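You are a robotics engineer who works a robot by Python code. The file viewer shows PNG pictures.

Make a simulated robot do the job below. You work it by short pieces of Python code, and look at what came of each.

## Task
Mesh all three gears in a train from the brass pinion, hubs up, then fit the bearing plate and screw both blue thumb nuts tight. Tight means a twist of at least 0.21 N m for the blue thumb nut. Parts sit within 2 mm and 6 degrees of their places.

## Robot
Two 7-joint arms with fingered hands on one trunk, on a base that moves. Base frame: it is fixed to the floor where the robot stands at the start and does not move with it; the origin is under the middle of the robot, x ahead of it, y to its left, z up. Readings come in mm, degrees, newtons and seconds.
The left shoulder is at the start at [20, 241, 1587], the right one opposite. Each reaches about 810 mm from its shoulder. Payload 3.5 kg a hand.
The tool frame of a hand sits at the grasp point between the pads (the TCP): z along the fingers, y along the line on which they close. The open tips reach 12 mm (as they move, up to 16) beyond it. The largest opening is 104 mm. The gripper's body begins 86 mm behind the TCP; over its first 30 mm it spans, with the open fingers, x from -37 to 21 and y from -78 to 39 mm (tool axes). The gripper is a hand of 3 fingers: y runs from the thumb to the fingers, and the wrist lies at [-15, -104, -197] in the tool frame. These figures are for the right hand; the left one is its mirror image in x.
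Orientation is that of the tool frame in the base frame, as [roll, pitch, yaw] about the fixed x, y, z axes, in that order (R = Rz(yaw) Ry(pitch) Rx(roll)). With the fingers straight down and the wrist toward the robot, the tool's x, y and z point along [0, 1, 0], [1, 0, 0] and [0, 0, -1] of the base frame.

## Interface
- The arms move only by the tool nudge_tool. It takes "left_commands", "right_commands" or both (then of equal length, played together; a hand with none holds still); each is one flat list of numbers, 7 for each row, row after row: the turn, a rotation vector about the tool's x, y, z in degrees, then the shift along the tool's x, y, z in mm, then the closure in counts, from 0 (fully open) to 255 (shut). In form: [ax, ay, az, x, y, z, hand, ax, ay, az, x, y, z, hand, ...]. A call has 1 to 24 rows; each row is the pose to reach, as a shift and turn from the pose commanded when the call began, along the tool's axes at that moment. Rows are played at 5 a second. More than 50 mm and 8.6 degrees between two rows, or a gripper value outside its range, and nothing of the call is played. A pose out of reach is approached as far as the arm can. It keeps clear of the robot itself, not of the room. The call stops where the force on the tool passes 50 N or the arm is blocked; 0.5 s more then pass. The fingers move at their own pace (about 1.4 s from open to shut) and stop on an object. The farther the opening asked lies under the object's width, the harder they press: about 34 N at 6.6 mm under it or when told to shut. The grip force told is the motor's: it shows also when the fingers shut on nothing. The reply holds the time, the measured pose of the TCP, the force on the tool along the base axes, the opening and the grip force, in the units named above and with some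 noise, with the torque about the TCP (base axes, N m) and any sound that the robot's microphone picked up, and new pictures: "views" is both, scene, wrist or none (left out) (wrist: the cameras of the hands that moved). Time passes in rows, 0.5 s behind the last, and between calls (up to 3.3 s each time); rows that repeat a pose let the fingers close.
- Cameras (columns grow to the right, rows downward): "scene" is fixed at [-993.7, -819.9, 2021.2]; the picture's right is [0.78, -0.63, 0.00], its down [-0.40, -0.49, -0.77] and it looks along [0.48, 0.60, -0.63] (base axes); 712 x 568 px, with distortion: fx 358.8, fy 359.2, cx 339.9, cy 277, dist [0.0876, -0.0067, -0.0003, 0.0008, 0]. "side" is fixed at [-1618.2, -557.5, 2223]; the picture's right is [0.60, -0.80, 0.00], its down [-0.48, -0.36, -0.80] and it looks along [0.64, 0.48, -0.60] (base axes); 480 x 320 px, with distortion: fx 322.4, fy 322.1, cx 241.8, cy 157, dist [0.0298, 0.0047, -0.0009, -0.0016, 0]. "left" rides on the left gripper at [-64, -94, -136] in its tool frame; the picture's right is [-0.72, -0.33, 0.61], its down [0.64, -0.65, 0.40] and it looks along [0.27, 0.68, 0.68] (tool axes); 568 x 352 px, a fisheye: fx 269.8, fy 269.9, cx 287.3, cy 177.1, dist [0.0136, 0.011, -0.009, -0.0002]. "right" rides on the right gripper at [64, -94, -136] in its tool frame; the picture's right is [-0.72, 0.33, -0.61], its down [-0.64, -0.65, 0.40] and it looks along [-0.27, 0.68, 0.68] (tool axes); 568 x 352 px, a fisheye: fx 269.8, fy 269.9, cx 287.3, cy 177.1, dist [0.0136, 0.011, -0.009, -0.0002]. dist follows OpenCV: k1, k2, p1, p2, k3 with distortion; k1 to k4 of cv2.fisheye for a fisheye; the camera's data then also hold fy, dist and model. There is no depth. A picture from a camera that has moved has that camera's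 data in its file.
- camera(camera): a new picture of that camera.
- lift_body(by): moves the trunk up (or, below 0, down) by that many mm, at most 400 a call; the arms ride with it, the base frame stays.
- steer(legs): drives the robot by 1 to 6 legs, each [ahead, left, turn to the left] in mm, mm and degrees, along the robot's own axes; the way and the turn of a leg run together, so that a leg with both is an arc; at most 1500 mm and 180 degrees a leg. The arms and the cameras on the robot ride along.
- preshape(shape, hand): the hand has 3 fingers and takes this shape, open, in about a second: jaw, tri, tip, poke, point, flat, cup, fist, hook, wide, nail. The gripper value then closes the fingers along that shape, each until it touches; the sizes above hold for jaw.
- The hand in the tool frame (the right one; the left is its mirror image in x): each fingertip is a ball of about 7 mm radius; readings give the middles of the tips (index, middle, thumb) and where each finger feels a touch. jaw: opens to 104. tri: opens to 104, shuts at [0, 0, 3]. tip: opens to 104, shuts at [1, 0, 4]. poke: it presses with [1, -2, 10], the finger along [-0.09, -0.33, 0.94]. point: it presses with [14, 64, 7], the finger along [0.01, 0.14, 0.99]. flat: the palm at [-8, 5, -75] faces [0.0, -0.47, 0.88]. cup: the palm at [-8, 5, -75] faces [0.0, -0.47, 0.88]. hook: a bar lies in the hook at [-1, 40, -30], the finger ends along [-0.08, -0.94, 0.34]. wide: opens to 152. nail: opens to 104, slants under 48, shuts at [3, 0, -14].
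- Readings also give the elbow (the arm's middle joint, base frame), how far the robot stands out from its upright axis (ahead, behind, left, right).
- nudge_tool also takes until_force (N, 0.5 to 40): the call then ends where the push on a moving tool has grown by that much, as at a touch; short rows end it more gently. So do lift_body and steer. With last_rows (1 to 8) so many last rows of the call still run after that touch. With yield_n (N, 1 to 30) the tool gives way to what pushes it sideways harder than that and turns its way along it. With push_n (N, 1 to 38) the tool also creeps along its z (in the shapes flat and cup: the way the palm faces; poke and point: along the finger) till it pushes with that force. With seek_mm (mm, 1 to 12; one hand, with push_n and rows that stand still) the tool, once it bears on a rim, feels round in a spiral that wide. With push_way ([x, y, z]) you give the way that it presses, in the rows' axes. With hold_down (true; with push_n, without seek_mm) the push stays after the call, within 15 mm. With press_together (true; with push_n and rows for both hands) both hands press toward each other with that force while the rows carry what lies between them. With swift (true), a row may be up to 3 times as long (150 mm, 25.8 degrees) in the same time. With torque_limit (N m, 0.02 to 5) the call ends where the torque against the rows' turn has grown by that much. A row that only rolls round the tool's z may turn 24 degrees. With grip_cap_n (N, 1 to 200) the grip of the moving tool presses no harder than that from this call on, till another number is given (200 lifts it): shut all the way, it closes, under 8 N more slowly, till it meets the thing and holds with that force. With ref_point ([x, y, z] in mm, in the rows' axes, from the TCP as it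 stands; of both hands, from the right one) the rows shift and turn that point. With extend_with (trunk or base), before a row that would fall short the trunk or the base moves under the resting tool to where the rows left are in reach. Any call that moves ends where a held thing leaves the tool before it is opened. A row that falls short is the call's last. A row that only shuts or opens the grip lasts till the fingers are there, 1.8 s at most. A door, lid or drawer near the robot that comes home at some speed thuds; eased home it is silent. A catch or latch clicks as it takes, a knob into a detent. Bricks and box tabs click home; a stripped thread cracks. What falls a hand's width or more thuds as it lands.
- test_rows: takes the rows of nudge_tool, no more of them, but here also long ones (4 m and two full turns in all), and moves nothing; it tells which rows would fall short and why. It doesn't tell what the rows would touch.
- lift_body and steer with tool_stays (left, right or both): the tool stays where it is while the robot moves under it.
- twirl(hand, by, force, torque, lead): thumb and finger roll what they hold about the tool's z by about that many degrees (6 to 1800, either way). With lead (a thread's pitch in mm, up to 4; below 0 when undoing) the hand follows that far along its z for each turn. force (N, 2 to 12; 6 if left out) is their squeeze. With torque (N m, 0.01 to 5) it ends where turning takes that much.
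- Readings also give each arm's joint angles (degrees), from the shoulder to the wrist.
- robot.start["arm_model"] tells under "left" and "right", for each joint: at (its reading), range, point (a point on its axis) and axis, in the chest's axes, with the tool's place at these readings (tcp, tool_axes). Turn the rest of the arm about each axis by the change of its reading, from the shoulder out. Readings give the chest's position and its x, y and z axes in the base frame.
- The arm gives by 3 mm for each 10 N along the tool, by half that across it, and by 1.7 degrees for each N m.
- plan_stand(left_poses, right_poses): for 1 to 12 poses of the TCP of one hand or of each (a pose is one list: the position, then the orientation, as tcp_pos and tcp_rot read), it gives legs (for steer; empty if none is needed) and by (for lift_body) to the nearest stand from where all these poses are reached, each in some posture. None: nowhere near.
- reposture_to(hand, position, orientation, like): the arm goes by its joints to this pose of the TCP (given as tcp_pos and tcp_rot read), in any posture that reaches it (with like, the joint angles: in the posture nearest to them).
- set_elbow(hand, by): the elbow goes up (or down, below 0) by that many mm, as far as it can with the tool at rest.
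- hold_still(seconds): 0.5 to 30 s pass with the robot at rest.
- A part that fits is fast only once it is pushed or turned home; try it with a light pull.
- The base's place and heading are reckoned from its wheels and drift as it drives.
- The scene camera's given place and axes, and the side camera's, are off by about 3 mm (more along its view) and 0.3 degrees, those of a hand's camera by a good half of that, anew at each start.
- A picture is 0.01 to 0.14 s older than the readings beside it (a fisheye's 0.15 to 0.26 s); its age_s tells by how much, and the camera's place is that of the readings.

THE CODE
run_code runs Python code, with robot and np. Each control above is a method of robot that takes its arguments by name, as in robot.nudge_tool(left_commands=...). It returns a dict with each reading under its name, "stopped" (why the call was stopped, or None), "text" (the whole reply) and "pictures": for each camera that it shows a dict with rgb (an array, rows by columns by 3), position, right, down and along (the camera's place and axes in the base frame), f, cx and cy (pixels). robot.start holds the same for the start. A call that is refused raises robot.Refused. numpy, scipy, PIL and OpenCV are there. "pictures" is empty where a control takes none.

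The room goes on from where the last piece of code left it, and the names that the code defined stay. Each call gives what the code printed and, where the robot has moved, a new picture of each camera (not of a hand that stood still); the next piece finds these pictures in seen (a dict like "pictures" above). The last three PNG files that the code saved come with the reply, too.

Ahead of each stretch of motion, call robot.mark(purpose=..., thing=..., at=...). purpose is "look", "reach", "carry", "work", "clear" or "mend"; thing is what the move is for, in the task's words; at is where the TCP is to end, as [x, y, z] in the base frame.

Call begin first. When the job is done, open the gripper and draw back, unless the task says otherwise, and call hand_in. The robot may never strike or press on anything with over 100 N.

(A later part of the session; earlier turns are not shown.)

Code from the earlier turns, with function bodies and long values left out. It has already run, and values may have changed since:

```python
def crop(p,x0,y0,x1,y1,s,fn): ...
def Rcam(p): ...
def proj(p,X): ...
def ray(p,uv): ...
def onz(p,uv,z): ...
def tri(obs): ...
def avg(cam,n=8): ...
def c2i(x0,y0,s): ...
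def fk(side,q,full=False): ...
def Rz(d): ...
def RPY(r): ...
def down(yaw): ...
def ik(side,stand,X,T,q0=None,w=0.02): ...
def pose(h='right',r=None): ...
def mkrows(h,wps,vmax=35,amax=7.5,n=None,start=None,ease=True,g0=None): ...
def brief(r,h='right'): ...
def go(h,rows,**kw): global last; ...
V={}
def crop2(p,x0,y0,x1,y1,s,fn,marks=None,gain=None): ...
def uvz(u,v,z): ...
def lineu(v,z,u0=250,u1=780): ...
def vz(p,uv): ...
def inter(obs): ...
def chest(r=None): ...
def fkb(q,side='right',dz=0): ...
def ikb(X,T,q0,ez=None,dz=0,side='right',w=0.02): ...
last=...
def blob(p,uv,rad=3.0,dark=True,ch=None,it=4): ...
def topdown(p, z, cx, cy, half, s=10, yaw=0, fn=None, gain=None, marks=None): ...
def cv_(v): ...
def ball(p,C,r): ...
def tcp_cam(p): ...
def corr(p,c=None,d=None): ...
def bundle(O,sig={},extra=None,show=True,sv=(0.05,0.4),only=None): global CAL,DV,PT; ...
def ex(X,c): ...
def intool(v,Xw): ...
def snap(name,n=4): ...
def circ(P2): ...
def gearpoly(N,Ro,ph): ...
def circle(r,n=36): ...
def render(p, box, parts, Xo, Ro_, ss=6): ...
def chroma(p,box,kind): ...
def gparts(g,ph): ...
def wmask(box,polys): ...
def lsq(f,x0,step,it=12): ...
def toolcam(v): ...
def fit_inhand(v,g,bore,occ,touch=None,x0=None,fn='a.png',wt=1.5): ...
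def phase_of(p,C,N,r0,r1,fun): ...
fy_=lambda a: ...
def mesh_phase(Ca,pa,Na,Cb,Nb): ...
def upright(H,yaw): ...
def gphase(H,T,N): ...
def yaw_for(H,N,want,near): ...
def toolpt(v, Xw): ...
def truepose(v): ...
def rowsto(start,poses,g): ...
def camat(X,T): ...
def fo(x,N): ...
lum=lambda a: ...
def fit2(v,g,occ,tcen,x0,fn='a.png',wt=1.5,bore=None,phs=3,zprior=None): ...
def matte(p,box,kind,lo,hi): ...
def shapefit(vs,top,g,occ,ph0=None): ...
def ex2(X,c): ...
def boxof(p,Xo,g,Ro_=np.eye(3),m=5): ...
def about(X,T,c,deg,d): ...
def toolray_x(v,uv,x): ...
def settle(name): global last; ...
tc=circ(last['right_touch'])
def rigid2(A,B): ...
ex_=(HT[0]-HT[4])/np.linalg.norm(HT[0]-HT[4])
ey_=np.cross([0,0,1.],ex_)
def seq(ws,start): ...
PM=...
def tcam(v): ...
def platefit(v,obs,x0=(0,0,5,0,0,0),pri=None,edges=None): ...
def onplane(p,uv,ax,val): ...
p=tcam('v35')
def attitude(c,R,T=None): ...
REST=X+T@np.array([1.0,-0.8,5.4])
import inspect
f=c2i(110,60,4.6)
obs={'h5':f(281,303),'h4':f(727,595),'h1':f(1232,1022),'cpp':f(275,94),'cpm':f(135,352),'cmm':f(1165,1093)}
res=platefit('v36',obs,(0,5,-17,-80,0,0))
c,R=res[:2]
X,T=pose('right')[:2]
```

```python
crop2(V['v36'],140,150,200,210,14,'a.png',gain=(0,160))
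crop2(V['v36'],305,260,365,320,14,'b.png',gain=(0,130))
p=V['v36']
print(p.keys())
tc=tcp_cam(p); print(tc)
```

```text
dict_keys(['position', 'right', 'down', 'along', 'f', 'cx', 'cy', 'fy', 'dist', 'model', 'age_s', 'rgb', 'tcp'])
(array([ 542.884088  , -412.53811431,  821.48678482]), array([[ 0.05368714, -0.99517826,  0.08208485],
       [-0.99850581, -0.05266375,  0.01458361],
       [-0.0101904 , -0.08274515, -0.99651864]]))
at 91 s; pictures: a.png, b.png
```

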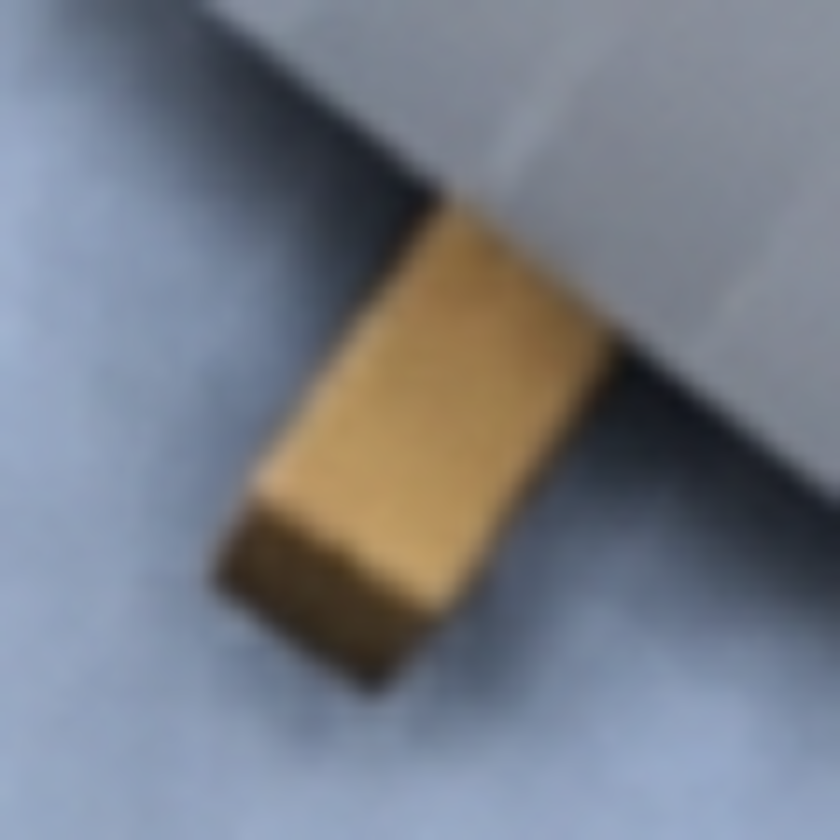

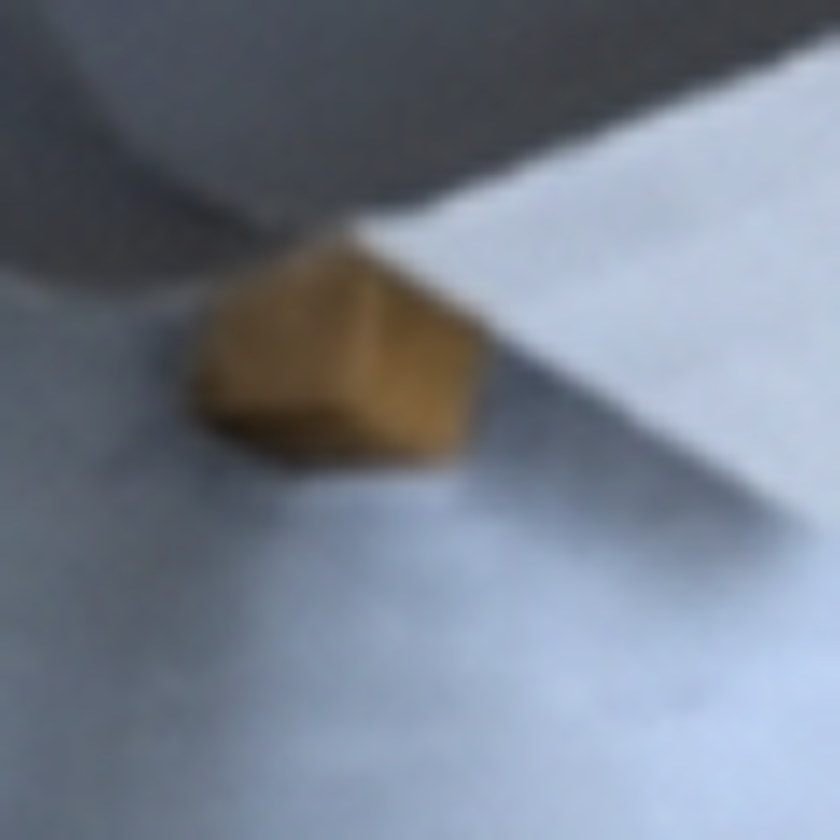

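```python
pc=cv_('v36')
Xc,Tc=tcp_cam(V['v36'])
fa=c2i(140,150,14); fb=c2i(305,260,14)
def loc(P):
    d=P-REST; return np.round([d@ex_,d@ey_,d[2]],1)
print('ex_',ex_,'ey_',ey_)
for nm,uv,z in [('a top L',fa(255,488),813.1),('a top R',fa(440,620),813.1),('a bot L',fa(210,578),798),('a bot R',fa(372,697),798),('b top near',fb(345,395),813.1),('b top far',fb(478,462),813.1)]:
    print(nm,loc(onz(pc,uv,z)))
def plate_pts(c,R,X,T):
    out={}
    for nm,q in {'low top-face mid':(0,-22.3,0),'low bot-face mid':(0,-22.3,6),'up top-face':(0,22.3,0),'low +x':(70,-22.3,3),'low -x':(-70,-22.3,3)}.items():
        out[nm]=X+T@(c+R@np.array(q))
    return out
for k,P in plate_pts(c,R,Xc,Tc).items(): print(k,loc(P))
print('tcp',loc(Xc))
for k in ['s1','s2','s3','p1','p2']: print(k,loc(PT[k]))
```

```text
ex_ [-1.57119498e-01  9.87579479e-01 -4.85542338e-04] ey_ [-0.98757948 -0.1571195   0.        ]
a top L [-76.1 -33.8  -0. ]
a top R [-66.5 -33.9  -0. ]
a bot L [-75.9 -32.7 -15.1]
a bot R [-66.8 -32.9 -15.1]
b top near [ 66.  -32.5  -0. ]
b top far [ 77.1 -32.4  -0. ]
low top-face mid [  1.5 -21.4   1.6]
low bot-face mid [  1.8 -15.7  -0.2]
up top-face [ 1.8 -7.9 44.1]
low +x [-68.3 -15.    0.2]
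low -x [ 71.5 -22.1   1.2]
tcp [  0.9 -19.7   8.4]
s1 [  25.6 -122.2   83.3]
s2 [ -10.3 -108.1   83.5]
s3 [ -49.1 -116.6   83.5]
p1 [  90.2 -115.3   97.4]
p2 [ -91.4 -115.5   97.4]
at 91 s; pictures: none, as the robot has not moved
```

```python
from scipy.spatial.transform import Rotation as Rot
X0,T0=pose('right')
# pivot: middle of the lower edge (reading-based frame)
piv=X0+T0@(c+R@np.array([0,-22.3,3]))
axw=T0@R[:,0]
def step(fr,deg=-16.0,yaw=2.9,sh=4.0,dz=1.0):
    Q=Rot.from_rotvec(np.array([0,0,1])*np.radians(yaw*fr)).as_matrix()@Rot.from_rotvec(axw*np.radians(deg*fr)).as_matrix()
    X=piv+Q@(X0-piv)+ey_*sh*fr+np.array([0,0,dz*min(1,fr*3)])
    return X,Q@T0
poses=[step(fr) for fr in (0.12,0.32,0.56,0.8,0.95,1.0)]
X1,T1=poses[-1]
print(X1,Rot.from_matrix(T1).as_euler('xyz',degrees=True))
print(attitude(c,R,T1))
rows=rowsto((X0,T0),poses,255)
print(np.round(np.array(rows).reshape(-1,7),1))
print(robot.test_rows(right_commands=list(np.array(rows).ravel()))['text'])
for nm,q in {'mcp':(0,-44,-52),'body lo':(0,-68,-86),'body hi':(0,-78,-116),'cam':(64,-94,-136)}.items():
    print(nm,loc(X1+(Xc-X0)+T1@np.array(q)))
```

```text
[ 539.11777337 -409.93781228  823.1769721 ] [168.82282403  -0.24952121 -84.02530041]
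long axis [ 0.999 -0.053  0.002] width axis [ 0.014  0.222 -0.975] lower edge middle [-0.5  1.9  7.5]
 world: yaw -81.0 pitch -0.4 lean to fingers 1.7
[-0.50557358  1.85288962  7.54581396]
[[-1.90e+00  1.00e-01 -4.00e-01  0.00e+00  2.00e-01 -3.00e-01  2.55e+02]
 [-5.10e+00  2.00e-01 -9.00e-01  1.00e-01  5.00e-01 -9.00e-01  2.55e+02]
 [-9.00e+00  5.00e-01 -1.60e+00  1.00e-01  1.00e+00 -8.00e-01  2.55e+02]
 [-1.28e+01  7.00e-01 -2.30e+00  1.00e-01  1.40e+00 -7.00e-01  2.55e+02]
 [-1.52e+01  9.00e-01 -2.80e+00  1.00e-01  1.80e+00 -6.00e-01  2.55e+02]
 [-1.60e+01  1.00e+00 -2.90e+00  1.00e-01  1.90e+00 -5.00e-01  2.55e+02]]
every row is in reach
right fingertips at the last pose, as now bent (base frame): [[532.0, -415.0, 821.0], [529.0, -400.0, 821.0], [547.0, -410.0, 820.0]]
mcp [ -1.7 -71.   51.2]
body lo [  -3.2 -101.1   79.9]
body hi [  -3.9 -116.7  107.4]
cam [ -68.8 -132.8  124.2]
at 91 s; pictures: scene, side
```

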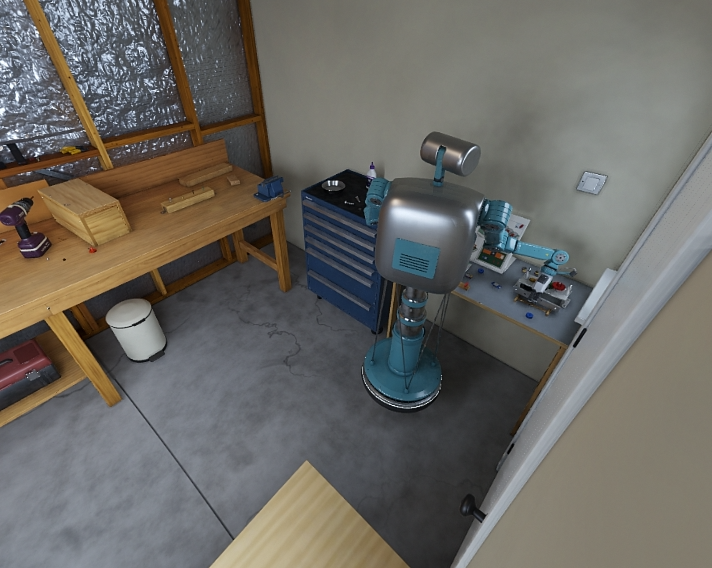

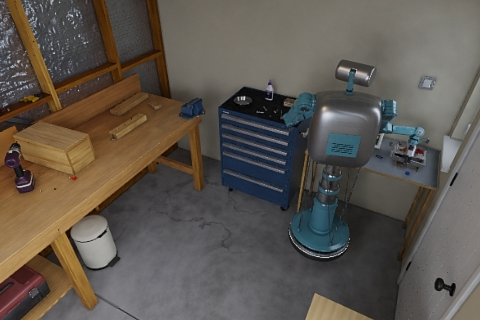

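```python
robot.mark(purpose='mend',thing='bearing plate',at=[float(v) for v in X1])
r=go('right',rows,until_force=5)
settle('v37')
print(last['text'])
crop2(V['v37'],110,40,420,340,4.6,'a.png')
```

```text
stopped: None | t 93.2
  tcp_pos [539.4, -410.1, 821.7];  tcp_rot [168.9, -0.3, -84.0];  contact_force [-0.1, 0.4, -2.3];  moment [0.0, -0.01, 0.02];  opening 7.9;  finger_force 15.9;  fingertips [[5.2, 8.6, 2.6], [-11.3, 10.0, 3.5], [1.2, -7.1, 1.3]];  joint angles [44.8, 8.3, 83.4, 56.5, -78.1, -107.5, 130.2];  elbow [473.5, -212.3, 1085.9];
  > right_touch: [[5.5, 3.7, 2.0], [-10.5, 5.1, 1.1], [0.1, -2.7, 1.9]]
  > right joints allow a turn about the tool's z of: [50.0, -60.0]
stopped: None | t 93.7
  tcp_pos [539.4, -410.0, 821.8];  tcp_rot [168.9, -0.3, -84.1];  contact_force [-0.6, -0.2, -1.6];  moment [0.01, 0.03, -0.03];  opening 7.9;  finger_force 15.8;  fingertips [[5.2, 8.6, 2.6], [-11.3, 10.0, 3.5], [1.2, -7.1, 1.3]];  joint angles [44.8, 8.3, 83.4, 56.6, -78.0, -107.5, 130.1];  elbow [473.5, -212.3, 1085.9];
  > left_mean force: [-0.12, -0.12, 0.18]
  > right_mean force: [-0.14, -0.06, -1.47]
  > right_touch: [[5.3, 3.3, 1.9], [-11.4, 5.6, 2.6], [1.2, -2.1, 1.9]]
v37 tcp by camera [ 540.3 -412.3  821.1] [ 1.6874e+02 -1.1000e-01 -8.4210e+01]
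time_s: 93.7
left_tcp_pos: [459.9, 109.4, 976.0]
left_tcp_rot: [180.0, 0.0, 61.9]
left_contact_force: [1.0, 0.3, -0.1]
left_mean force: [-0.12, -0.12, 0.18]
left_moment: [0.02, 0.03, 0.0]
left_opening: 103.6
left_finger_force: 0.1
left_shape: jaw
left_fingertips: [[-4.9, 57.6, 3.6], [11.0, 58.6, 4.4], [0.3, -58.7, 2.3]]
left_joint angles: [38.6, 20.4, -58.6, 118.9, 32.9, -79.6, 18.0]
left_elbow: [184.7, 355.1, 1076.9]
right_tcp_pos: [539.4, -410.0, 821.8]
right_tcp_rot: [168.9, -0.3, -84.1]
right_contact_force: [-0.6, -0.2, -1.6]
right_mean force: [-0.14, -0.06, -1.47]
right_moment: [0.01, 0.03, -0.03]
right_opening: 7.9
right_finger_force: 15.8
right_shape: jaw
right_fingertips: [[5.2, 8.6, 2.6], [-11.3, 10.0, 3.5], [1.2, -7.1, 1.3]]
right_touch: [[5.3, 3.3, 1.9], [-11.4, 5.6, 2.6], [1.2, -2.1, 1.9]]
right_joint angles: [44.8, 8.3, 83.4, 56.6, -78.0, -107.5, 130.1]
right_elbow: [473.5, -212.3, 1085.9]
trunk travel left (down, up): [-401.0, 353.0]
robot x, y, heading: [123.9, -34.4, 25.5]
stands out: [428.0, 240.0, 390.0, 645.0]
chest position: [143.6, -23.5, 1306.4]
chest axes: [[0.9011, 0.4293, -0.061], [-0.4301, 0.9028, 0.0001], [0.0551, 0.0262, 0.9981]]
at 94 s; pictures: scene, right, side, a.png
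```

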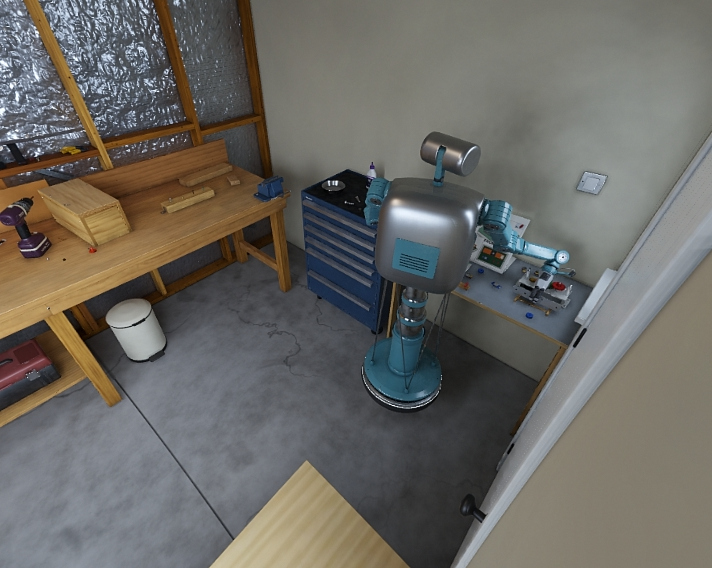

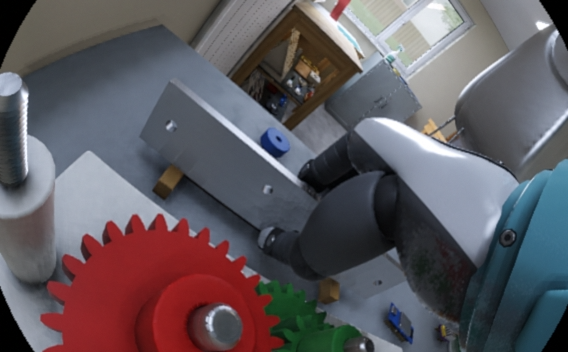

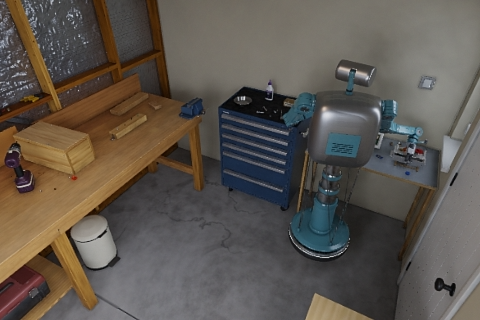

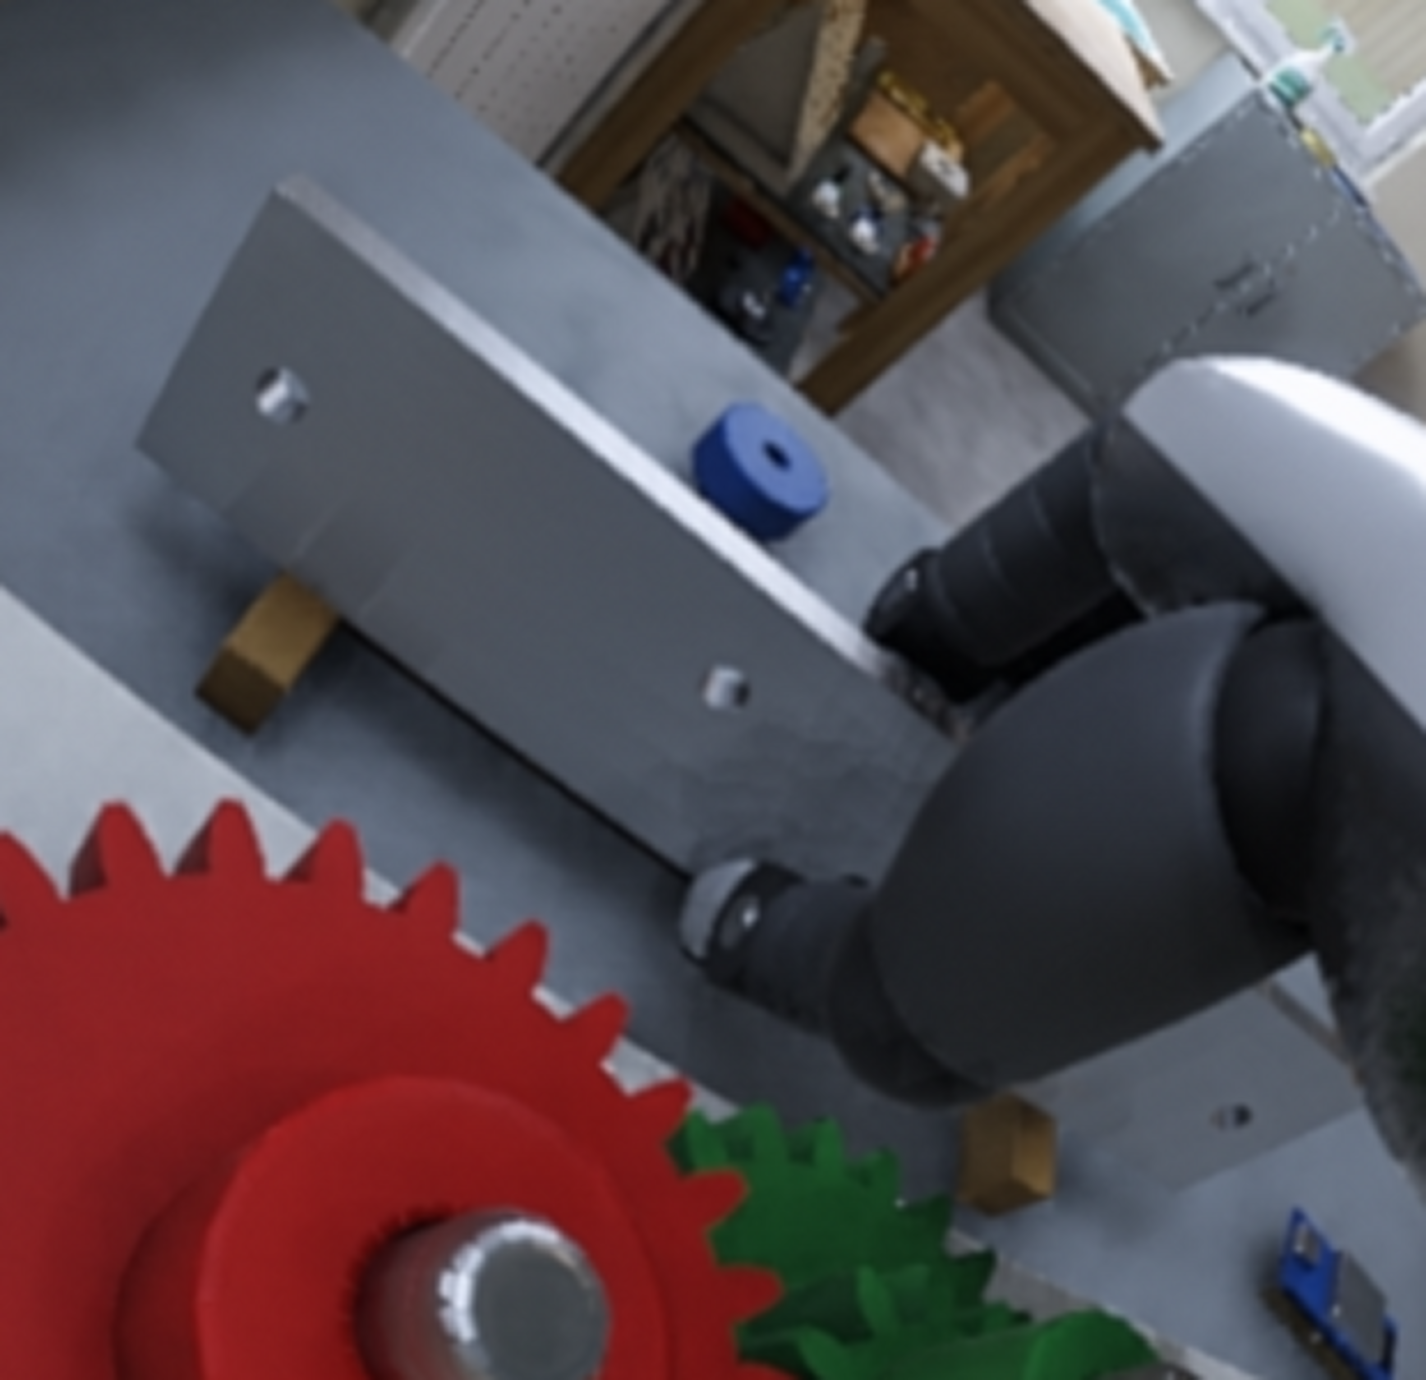

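```python
f=c2i(110,40,4.6)
obs={'h5':f(281,394),'h4':f(727,688),'h1':f(1232,1116),'cpp':f(277,188),'cpm':f(135,443),'cmm':f(1172,1190)}
c,R=platefit('v37',obs,(0,4,-15,-77,2,-2.6))
X0,T0=pose('right'); attitude(c,R,T0)
Xc,Tc=tcp_cam(V['v37'])
for k,P in plate_pts(c,R,Xc,Tc).items(): print(k,loc(P))
robot.mark(purpose='mend',thing='bearing plate',at=[float(v) for v in X0-np.array([0,0,2])])
rows=rowsto((X0,T0),[(X0-np.array([0,0,d]),T0) for d in (0.6,1.2,1.8,2.3,2.8,3.2,3.6)],255)
r=go('right',rows,until_force=3.5)
print(r['right_contact_force'],r['right_moment'])
```

```text
v37 plate in tool [ -0.37   3.68 -15.06 -76.74   1.46  -2.61] sd [0.12 0.2  0.23 0.5  0.2  0.07] res px [ 0.6  0.4 -0.2  0.1 -0.4 -0.  -0.4 -0.7  0.1  0.2  0.3  0. ]
long axis [ 0.999 -0.048  0.008] width axis [ 0.018  0.229 -0.973] lower edge middle [-0.6  1.5  7.3]
 world: yaw -81.5 pitch -0.7 lean to fingers 2.2
low top-face mid [  2.3 -17.4   1.2]
low bot-face mid [  2.4 -11.4   1. ]
up top-face [  1.7 -15.8  45.8]
low +x [-67.6 -13.6   0. ]
low -x [ 72.4 -15.2   2.1]
stopped: None | t 95.5
  tcp_pos [539.9, -408.9, 820.9];  tcp_rot [168.9, -0.3, -84.1];  contact_force [-0.6, 1.1, 1.7];  moment [0.0, 0.01, 0.01];  opening 7.9;  finger_force 16.0;  fingertips [[5.2, 8.6, 2.6], [-11.1, 10.2, 4.8], [1.2, -7.1, 1.3]];  joint angles [44.7, 8.6, 83.5, 55.9, -77.9, -107.2, 130.6];  elbow [475.4, -213.0, 1088.9];
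  > right_touch: [[5.3, 3.7, 1.9], [-11.3, 5.7, 1.7], [1.2, -2.1, 1.0]]
  > right joints allow a turn about the tool's z of: [50.0, -60.0]
[-0.6, 1.1, 1.7] [0.0, 0.01, 0.01]
at 95 s; pictures: scene, side
```

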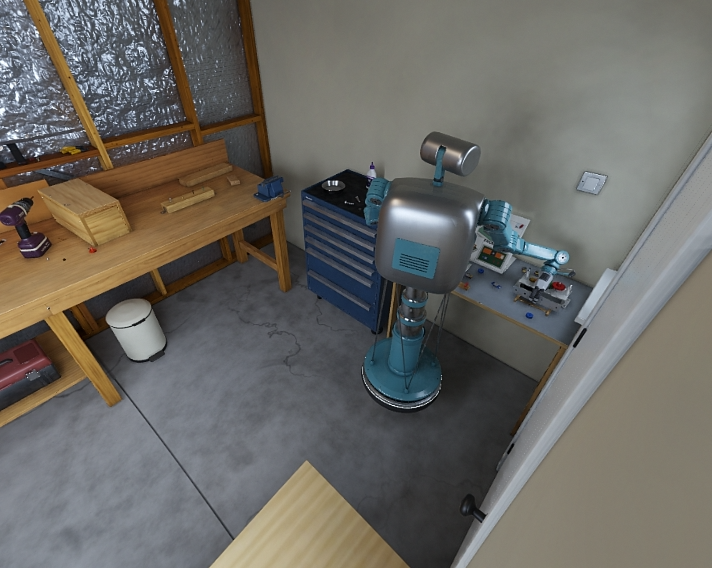

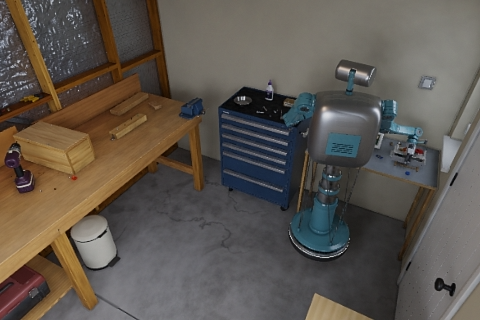

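```python
X0,T0=pose('right')
Tg=down(-81.3)
def slerp(Ta,Tb,fr):
    return Ta@Rot.from_rotvec(Rot.from_matrix(Ta.T@Tb).as_rotvec()*fr).as_matrix()
ez=np.array([0,0,1.0])
W=[(0.3,0.6,0,212),(1.5,2,0,212),(2.3,8,0.05,212),(2.5,17,0.25,212),(2.5,26,0.55,212),(2.5,32,0.85,212),(2.5,34,1.0,212)]
rows=[]
for dy,dz,fr,g in W:
    rows+=list(np.array(rowsto((X0,T0),[(X0+ey_*dy+ez*dz,slerp(T0,Tg,fr))],g)).reshape(-1,7))
rows=[[0,0,0,0,0,0,212]]+[list(r_) for r_ in rows]
print(np.round(rows,1))
robot.mark(purpose='mend',thing='bearing plate',at=[float(v) for v in X0+ey_*2.5+ez*34])
r=go('right',rows,until_force=6)
snap('v38')
crop2(V['v38'],110,40,420,340,4,'a.png')
```

```text
[[ 0.00e+00  0.00e+00  0.00e+00  0.00e+00  0.00e+00  0.00e+00  2.12e+02]
 [ 0.00e+00  0.00e+00  0.00e+00  0.00e+00  4.00e-01 -5.00e-01  2.12e+02]
 [ 0.00e+00  0.00e+00  0.00e+00  1.00e-01  1.90e+00 -1.70e+00  2.12e+02]
 [ 6.00e-01 -0.00e+00 -1.00e-01  2.00e-01  3.80e+00 -7.40e+00  2.12e+02]
 [ 2.80e+00 -0.00e+00 -7.00e-01  2.00e-01  5.70e+00 -1.62e+01  2.12e+02]
 [ 6.10e+00 -0.00e+00 -1.60e+00  3.00e-01  7.50e+00 -2.50e+01  2.12e+02]
 [ 9.40e+00 -0.00e+00 -2.40e+00  3.00e-01  8.60e+00 -3.09e+01  2.12e+02]
 [ 1.11e+01 -0.00e+00 -2.80e+00  3.00e-01  9.00e+00 -3.29e+01  2.12e+02]]
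Traceback (most recent call last):
  File "code89", line 13, in <module>
    r=go('right',rows,until_force=6)
  File "code7", line 37, in go
    r=robot.nudge_tool(**{h+'_commands':rows},**kw); last=r; LOG.append(r); brief(r,h); return r
Refused: commands must hold 7 numbers for each row
at 95 s; pictures: none, as the robot has not moved
```

```python
def flat(rows): return [float(v) for v in np.array(rows).ravel()]
r=go('right',flat(rows),until_force=6)
snap('v38')
crop2(V['v38'],110,40,420,340,4,'a.png')
```

```text
stopped: None | t 98.4
  tcp_pos [537.5, -411.0, 853.2];  tcp_rot [179.8, -0.3, -81.4];  contact_force [0.0, -0.1, -0.4];  moment [-0.05, 0.04, 0.0];  opening 18.7;  finger_force 0.1;  fingertips [[6.9, 16.1, 3.5], [-10.6, 16.1, 4.3], [-0.8, -16.8, 2.6]];  joint angles [47.7, -0.9, 86.4, 81.7, -78.1, -101.7, 113.8];  elbow [466.2, -163.7, 1088.8];
  > right joints allow a turn about the tool's z of: [90.0, -50.0]
v38 tcp by camera [ 538.1 -414.2  851.7] [179.86  -0.39 -81.4 ]
at 98 s; pictures: scene, right, side, a.png
```

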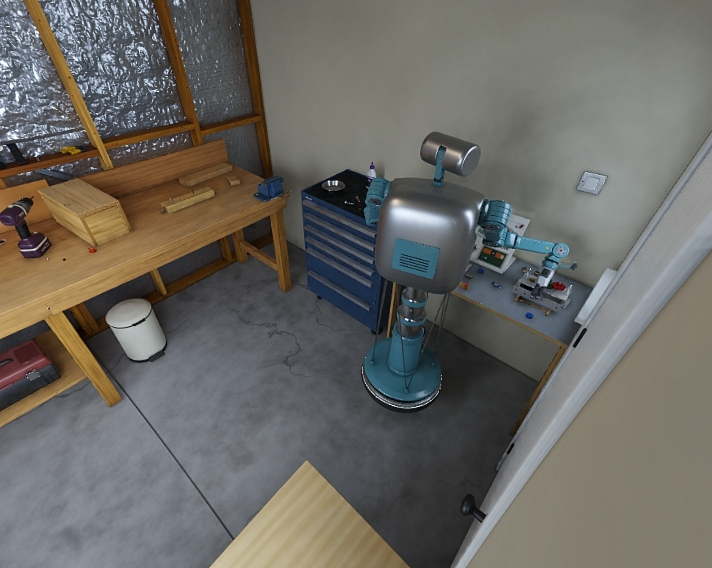

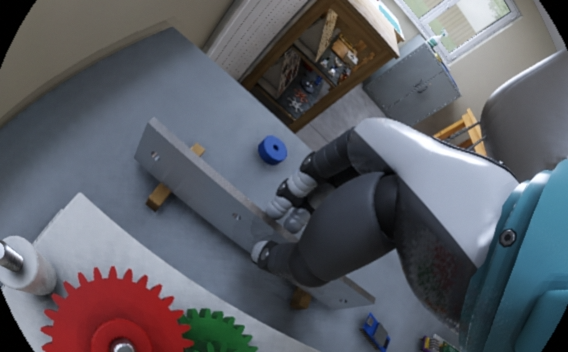

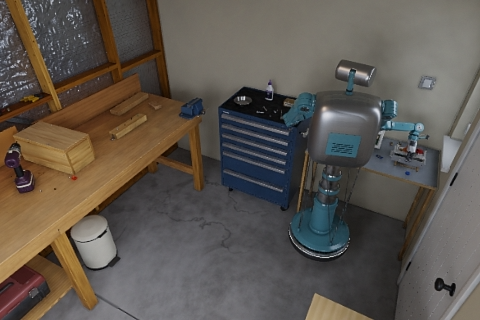

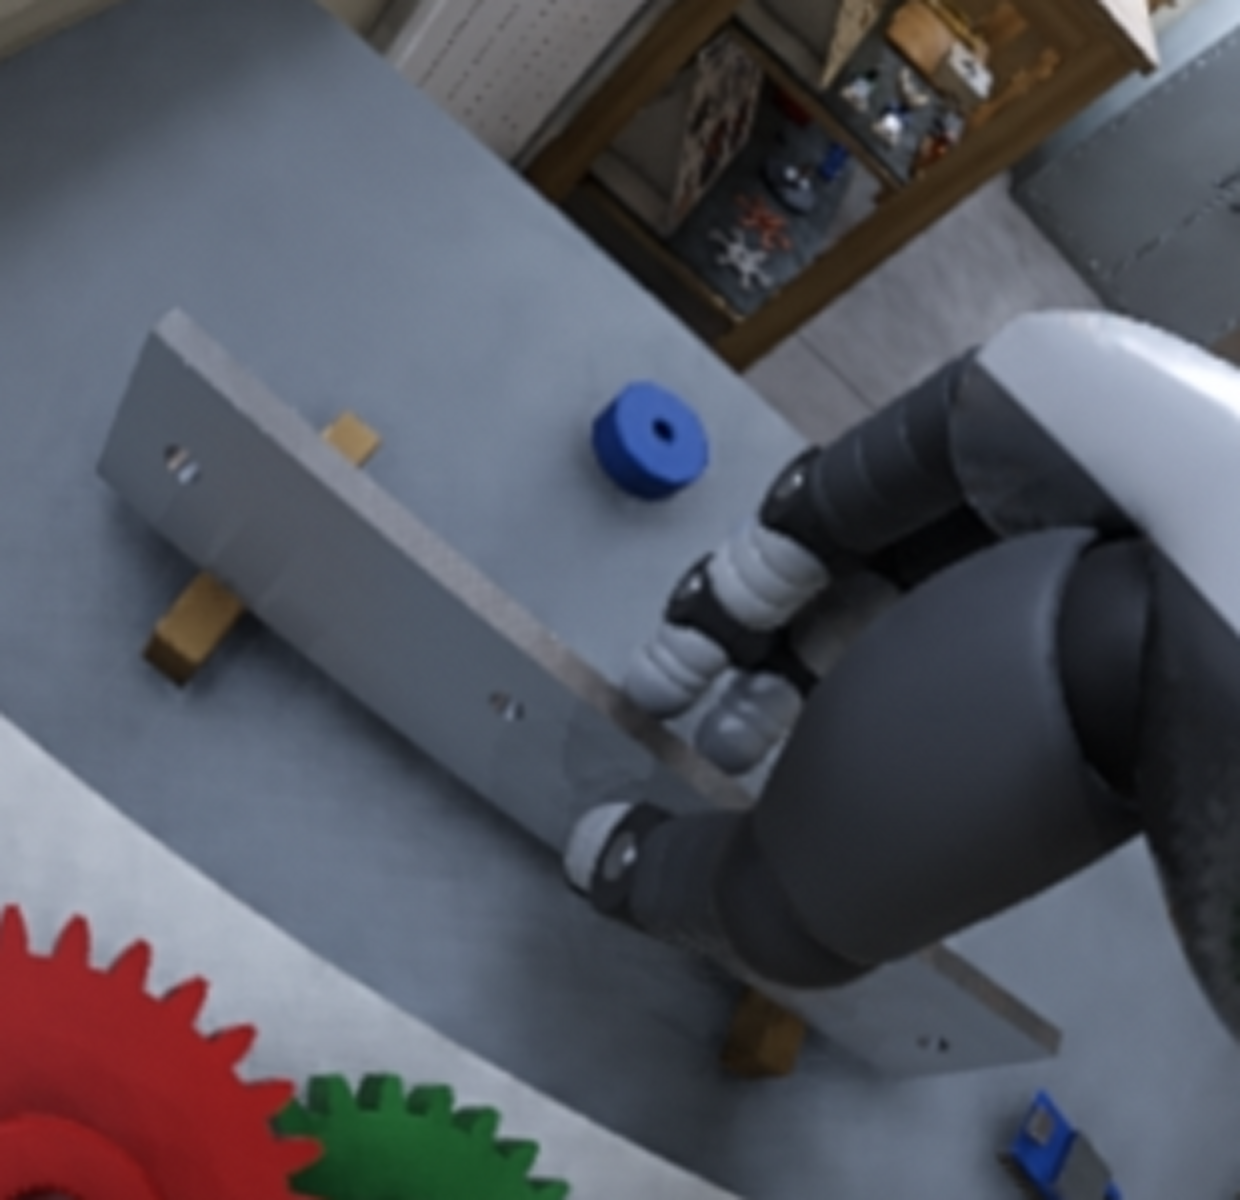

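```python
f=c2i(110,40,4)
obs={'h5':f(181,464),'h4':f(506,706),'h1':f(933,1044),'cpp':f(153,329),'cpm':f(97,467),'cmp':f(1058,1055),'cmm':f(893,1078)}
c,R=platefit('v38',obs,(0,-3,17,-90,0,0))
X0,T0=pose('right'); attitude(c,R,T0)
Xc,Tc=tcp_cam(V['v38'])
for k,P in plate_pts(c,R,Xc,Tc).items(): print(k,loc(P))
print('tcp',loc(Xc))
```

```text
v38 plate in tool [ -0.98  -3.19  17.24 -89.65   0.22   0.16] sd [0.13 0.19 0.28 0.37 0.24 0.09] res px [ 0.6 -0.2  0.3 -0.2 -0.4 -0.4 -0.5 -0.5 -0.2  0.9 -0.5  0.6  0.6 -0.1]
long axis [ 1.    -0.001 -0.004] width axis [-0.004  0.006 -1.   ] lower edge middle [-0.9 -0.3 39.6]
 world: yaw -81.4 pitch 0.5 lean to fingers 0.1
low top-face mid [  0.6 -17.9  -0.9]
low bot-face mid [  0.6 -11.9  -1. ]
up top-face [  1.1 -17.8  43.7]
low +x [-69.4 -14.4  -0.2]
low -x [ 70.6 -15.4  -1.7]
tcp [ -0.  -14.7  38.6]
at 98 s; pictures: none, as the robot has not moved
```

```python
rows=[[0,0,0,0,y,0,g] for y,g in [(5,180),(12,148),(19,115),(24,115),(28,115),(31.5,115),(34,115),(35,115)]]
robot.mark(purpose='mend',thing='bearing plate',at=[float(v) for v in X0+T0@np.array([0,35,0])])
r=go('right',flat(rows))
print([l for l in r['text'].split('\n') if 'sound' in l or 'hear' in l])
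snap('v39')
crop2(V['v39'],80,80,420,352,4,'a.png')
```

```text
stopped: None | t 100.3
  tcp_pos [503.5, -415.6, 853.3];  tcp_rot [-179.7, 0.1, -81.5];  contact_force [-0.3, -0.4, 0.5];  moment [-0.02, -0.01, -0.01];  opening 54.7;  finger_force 0.0;  fingertips [[6.0, 35.3, 4.6], [-9.8, 35.3, 4.1], [0.1, -36.6, 3.5]];  joint angles [45.2, -4.0, 88.0, 90.1, -76.5, -101.1, 108.0];  elbow [450.1, -152.4, 1080.4];
  > right joints allow a turn about the tool's z of: [110.0, -40.0]
[]
v39 tcp by camera [ 504.3 -417.5  852.9] [-1.7992e+02  5.0000e-02 -8.1420e+01]
at 100 s; pictures: scene, right, side, a.png
```

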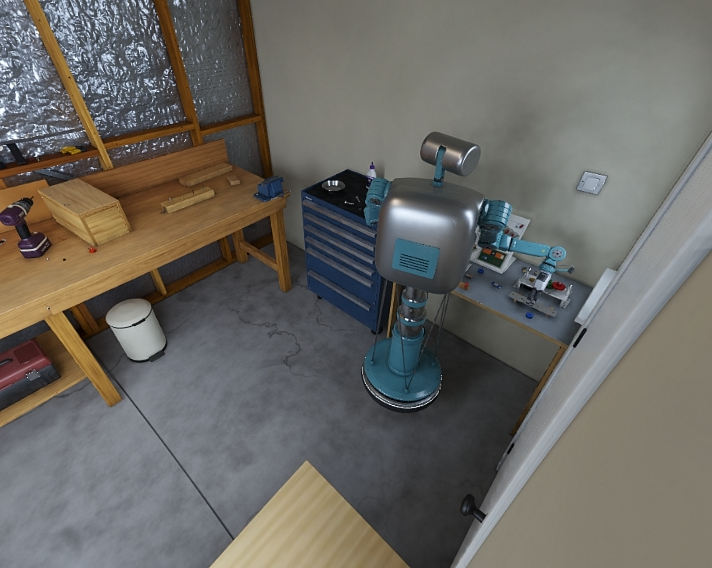

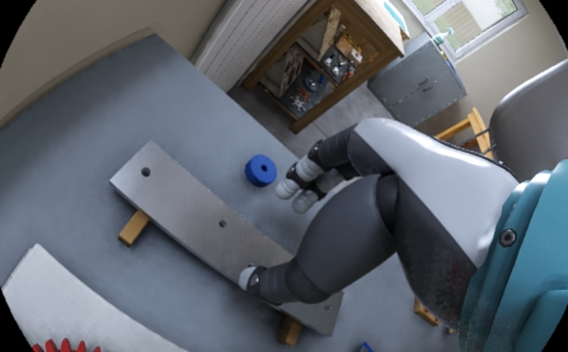

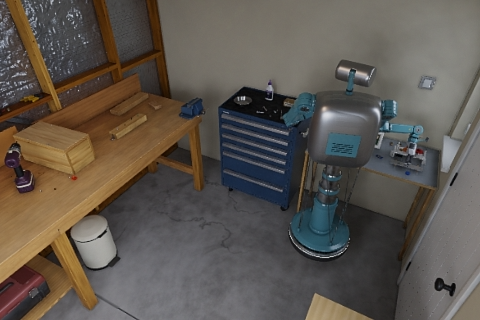

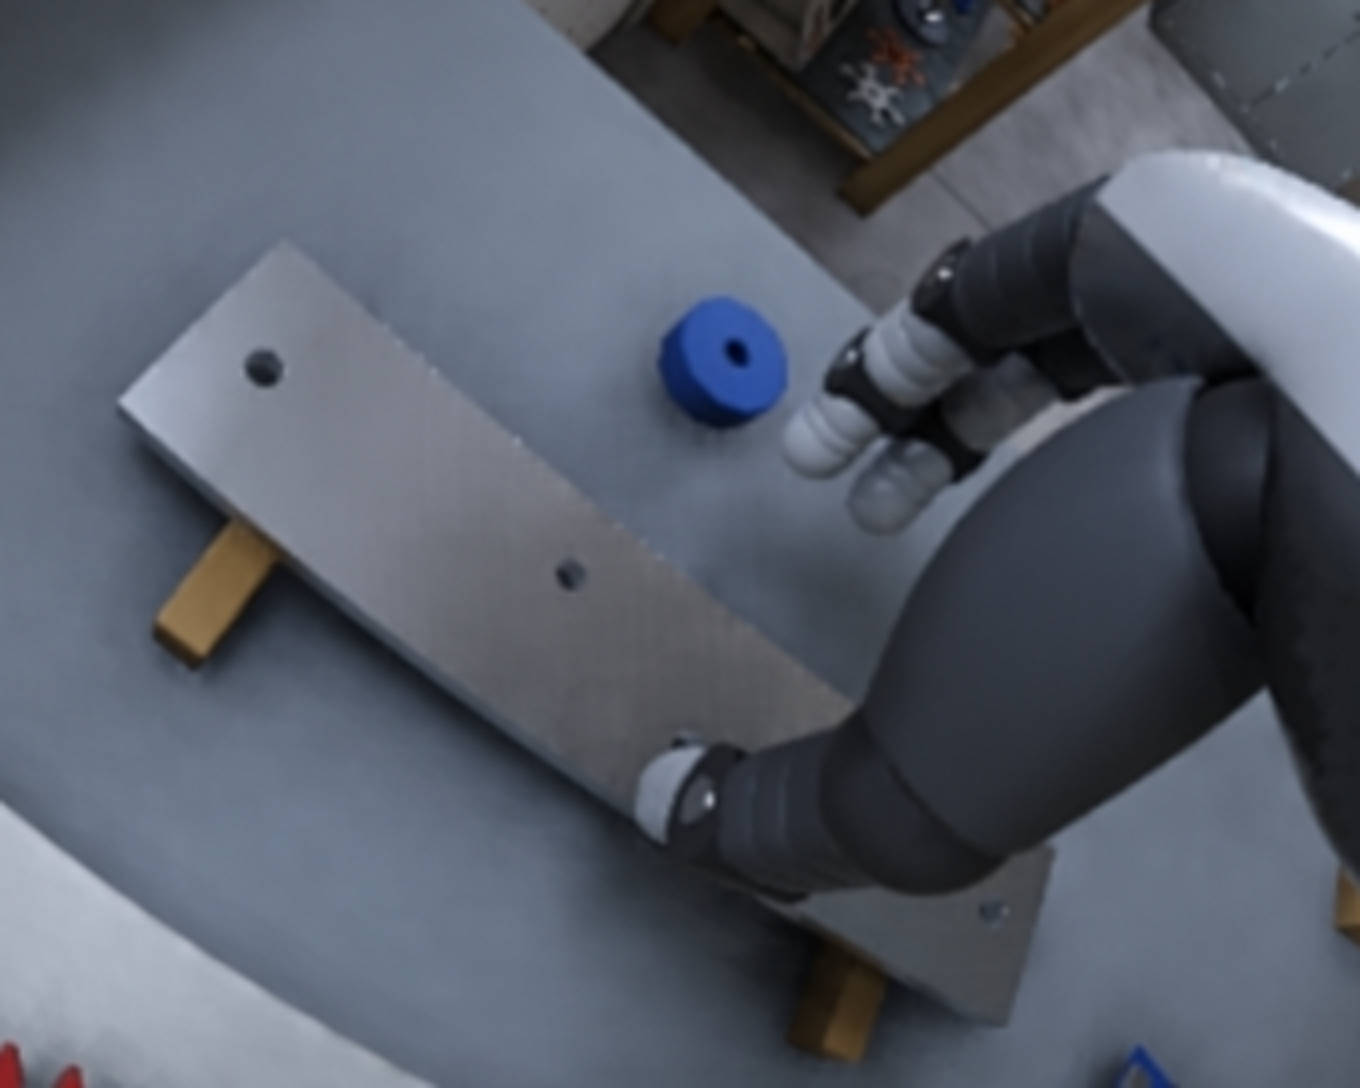

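```python
f=c2i(80,80,4)
obs={'h5':f(264,367),'h4':f(571,574),'h1':f(993,910),'cpp':f(285,238),'cpm':f(118,402),'cmp':f(1054,847),'cmm':f(1004,1022)}
c,R=platefit('v39',obs,(0,-5,34,0,0,0))
X0,T0=pose('right')
Xc,Tc=tcp_cam(V['v39'])
print('centre',loc(Xc+Tc@c),'tcp',loc(Xc))
print(Rot.from_matrix(T0@R).as_euler('xyz',degrees=True))
crop2(V['v39'],290,270,370,350,12,'a.png',gain=(20,170))
```

```text
v39 plate in tool [-1.08 -7.82 33.9  -0.51 -0.06 -0.1 ] sd [0.16 0.2  0.35 0.61 0.27 0.14] res px [ 0.1  0.3  0.1 -0.1 -0.6 -0.5 -0.  -0.1 -0.1 -0.   0.2 -0.   0.3  0.6]
centre [ 3.1 11.3  5.9] tcp [ 2.1 19.1 39.7]
[ 1.79790559e+02  1.54934351e-01 -8.13960492e+01]
at 100 s; pictures: a.png
```

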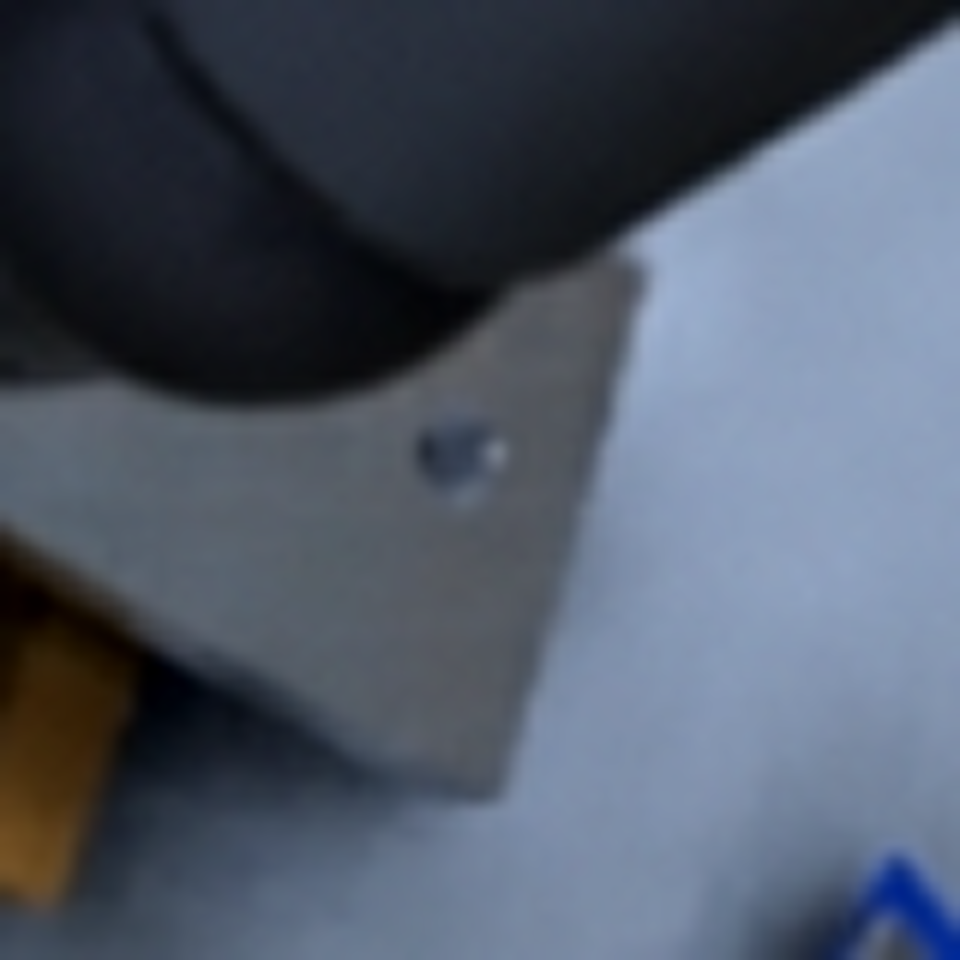

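```python
rows=[[0,0,0,0.2*min(1,z/15),y,z,115] for y,z in [(-2,3),(-5.5,10),(-7,18),(-7.2,25),(-7.2,30),(-7.2,32.4),(-7.2,33)]]
robot.mark(purpose='reach',thing='bearing plate',at=[float(v) for v in X0+T0@np.array([0.2,-7.2,33])])
r=go('right',flat(rows))
settle('v40')
crop2(V['v40'],100,60,420,352,4.5,'a.png')
```

```text
stopped: None | t 102.0
  tcp_pos [509.9, -414.0, 820.5];  tcp_rot [-179.7, 0.1, -81.6];  contact_force [-0.8, 1.0, 0.0];  moment [0.01, 0.05, 0.03];  opening 55.2;  finger_force 0.0;  fingertips [[6.0, 35.3, 4.6], [-9.8, 35.3, 4.1], [0.1, -36.6, 3.5]];  joint angles [43.8, -2.3, 89.5, 82.2, -74.3, -97.9, 113.8];  elbow [449.7, -163.4, 1077.8];
  > right joints allow a turn about the tool's z of: [100.0, -40.0]
stopped: None | t 102.5
  tcp_pos [509.9, -414.2, 820.5];  tcp_rot [-179.7, 0.1, -81.6];  contact_force [-0.6, -0.8, 0.8];  moment [-0.01, -0.01, -0.02];  opening 55.2;  finger_force 0.0;  fingertips [[6.0, 35.3, 4.6], [-9.8, 35.3, 4.1], [0.1, -36.6, 3.5]];  joint angles [43.8, -2.3, 89.5, 82.2, -74.3, -97.9, 113.7];  elbow [448.0, -164.1, 1075.3];
  > left_mean force: [-0.21, 0.03, 0.31]
  > right_mean force: [-0.38, 0.24, -0.01]
v40 tcp by camera [ 511.8 -416.3  820. ] [-1.7986e+02 -1.0000e-02 -8.1540e+01]
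at 102 s; pictures: scene, right, side, a.png
```

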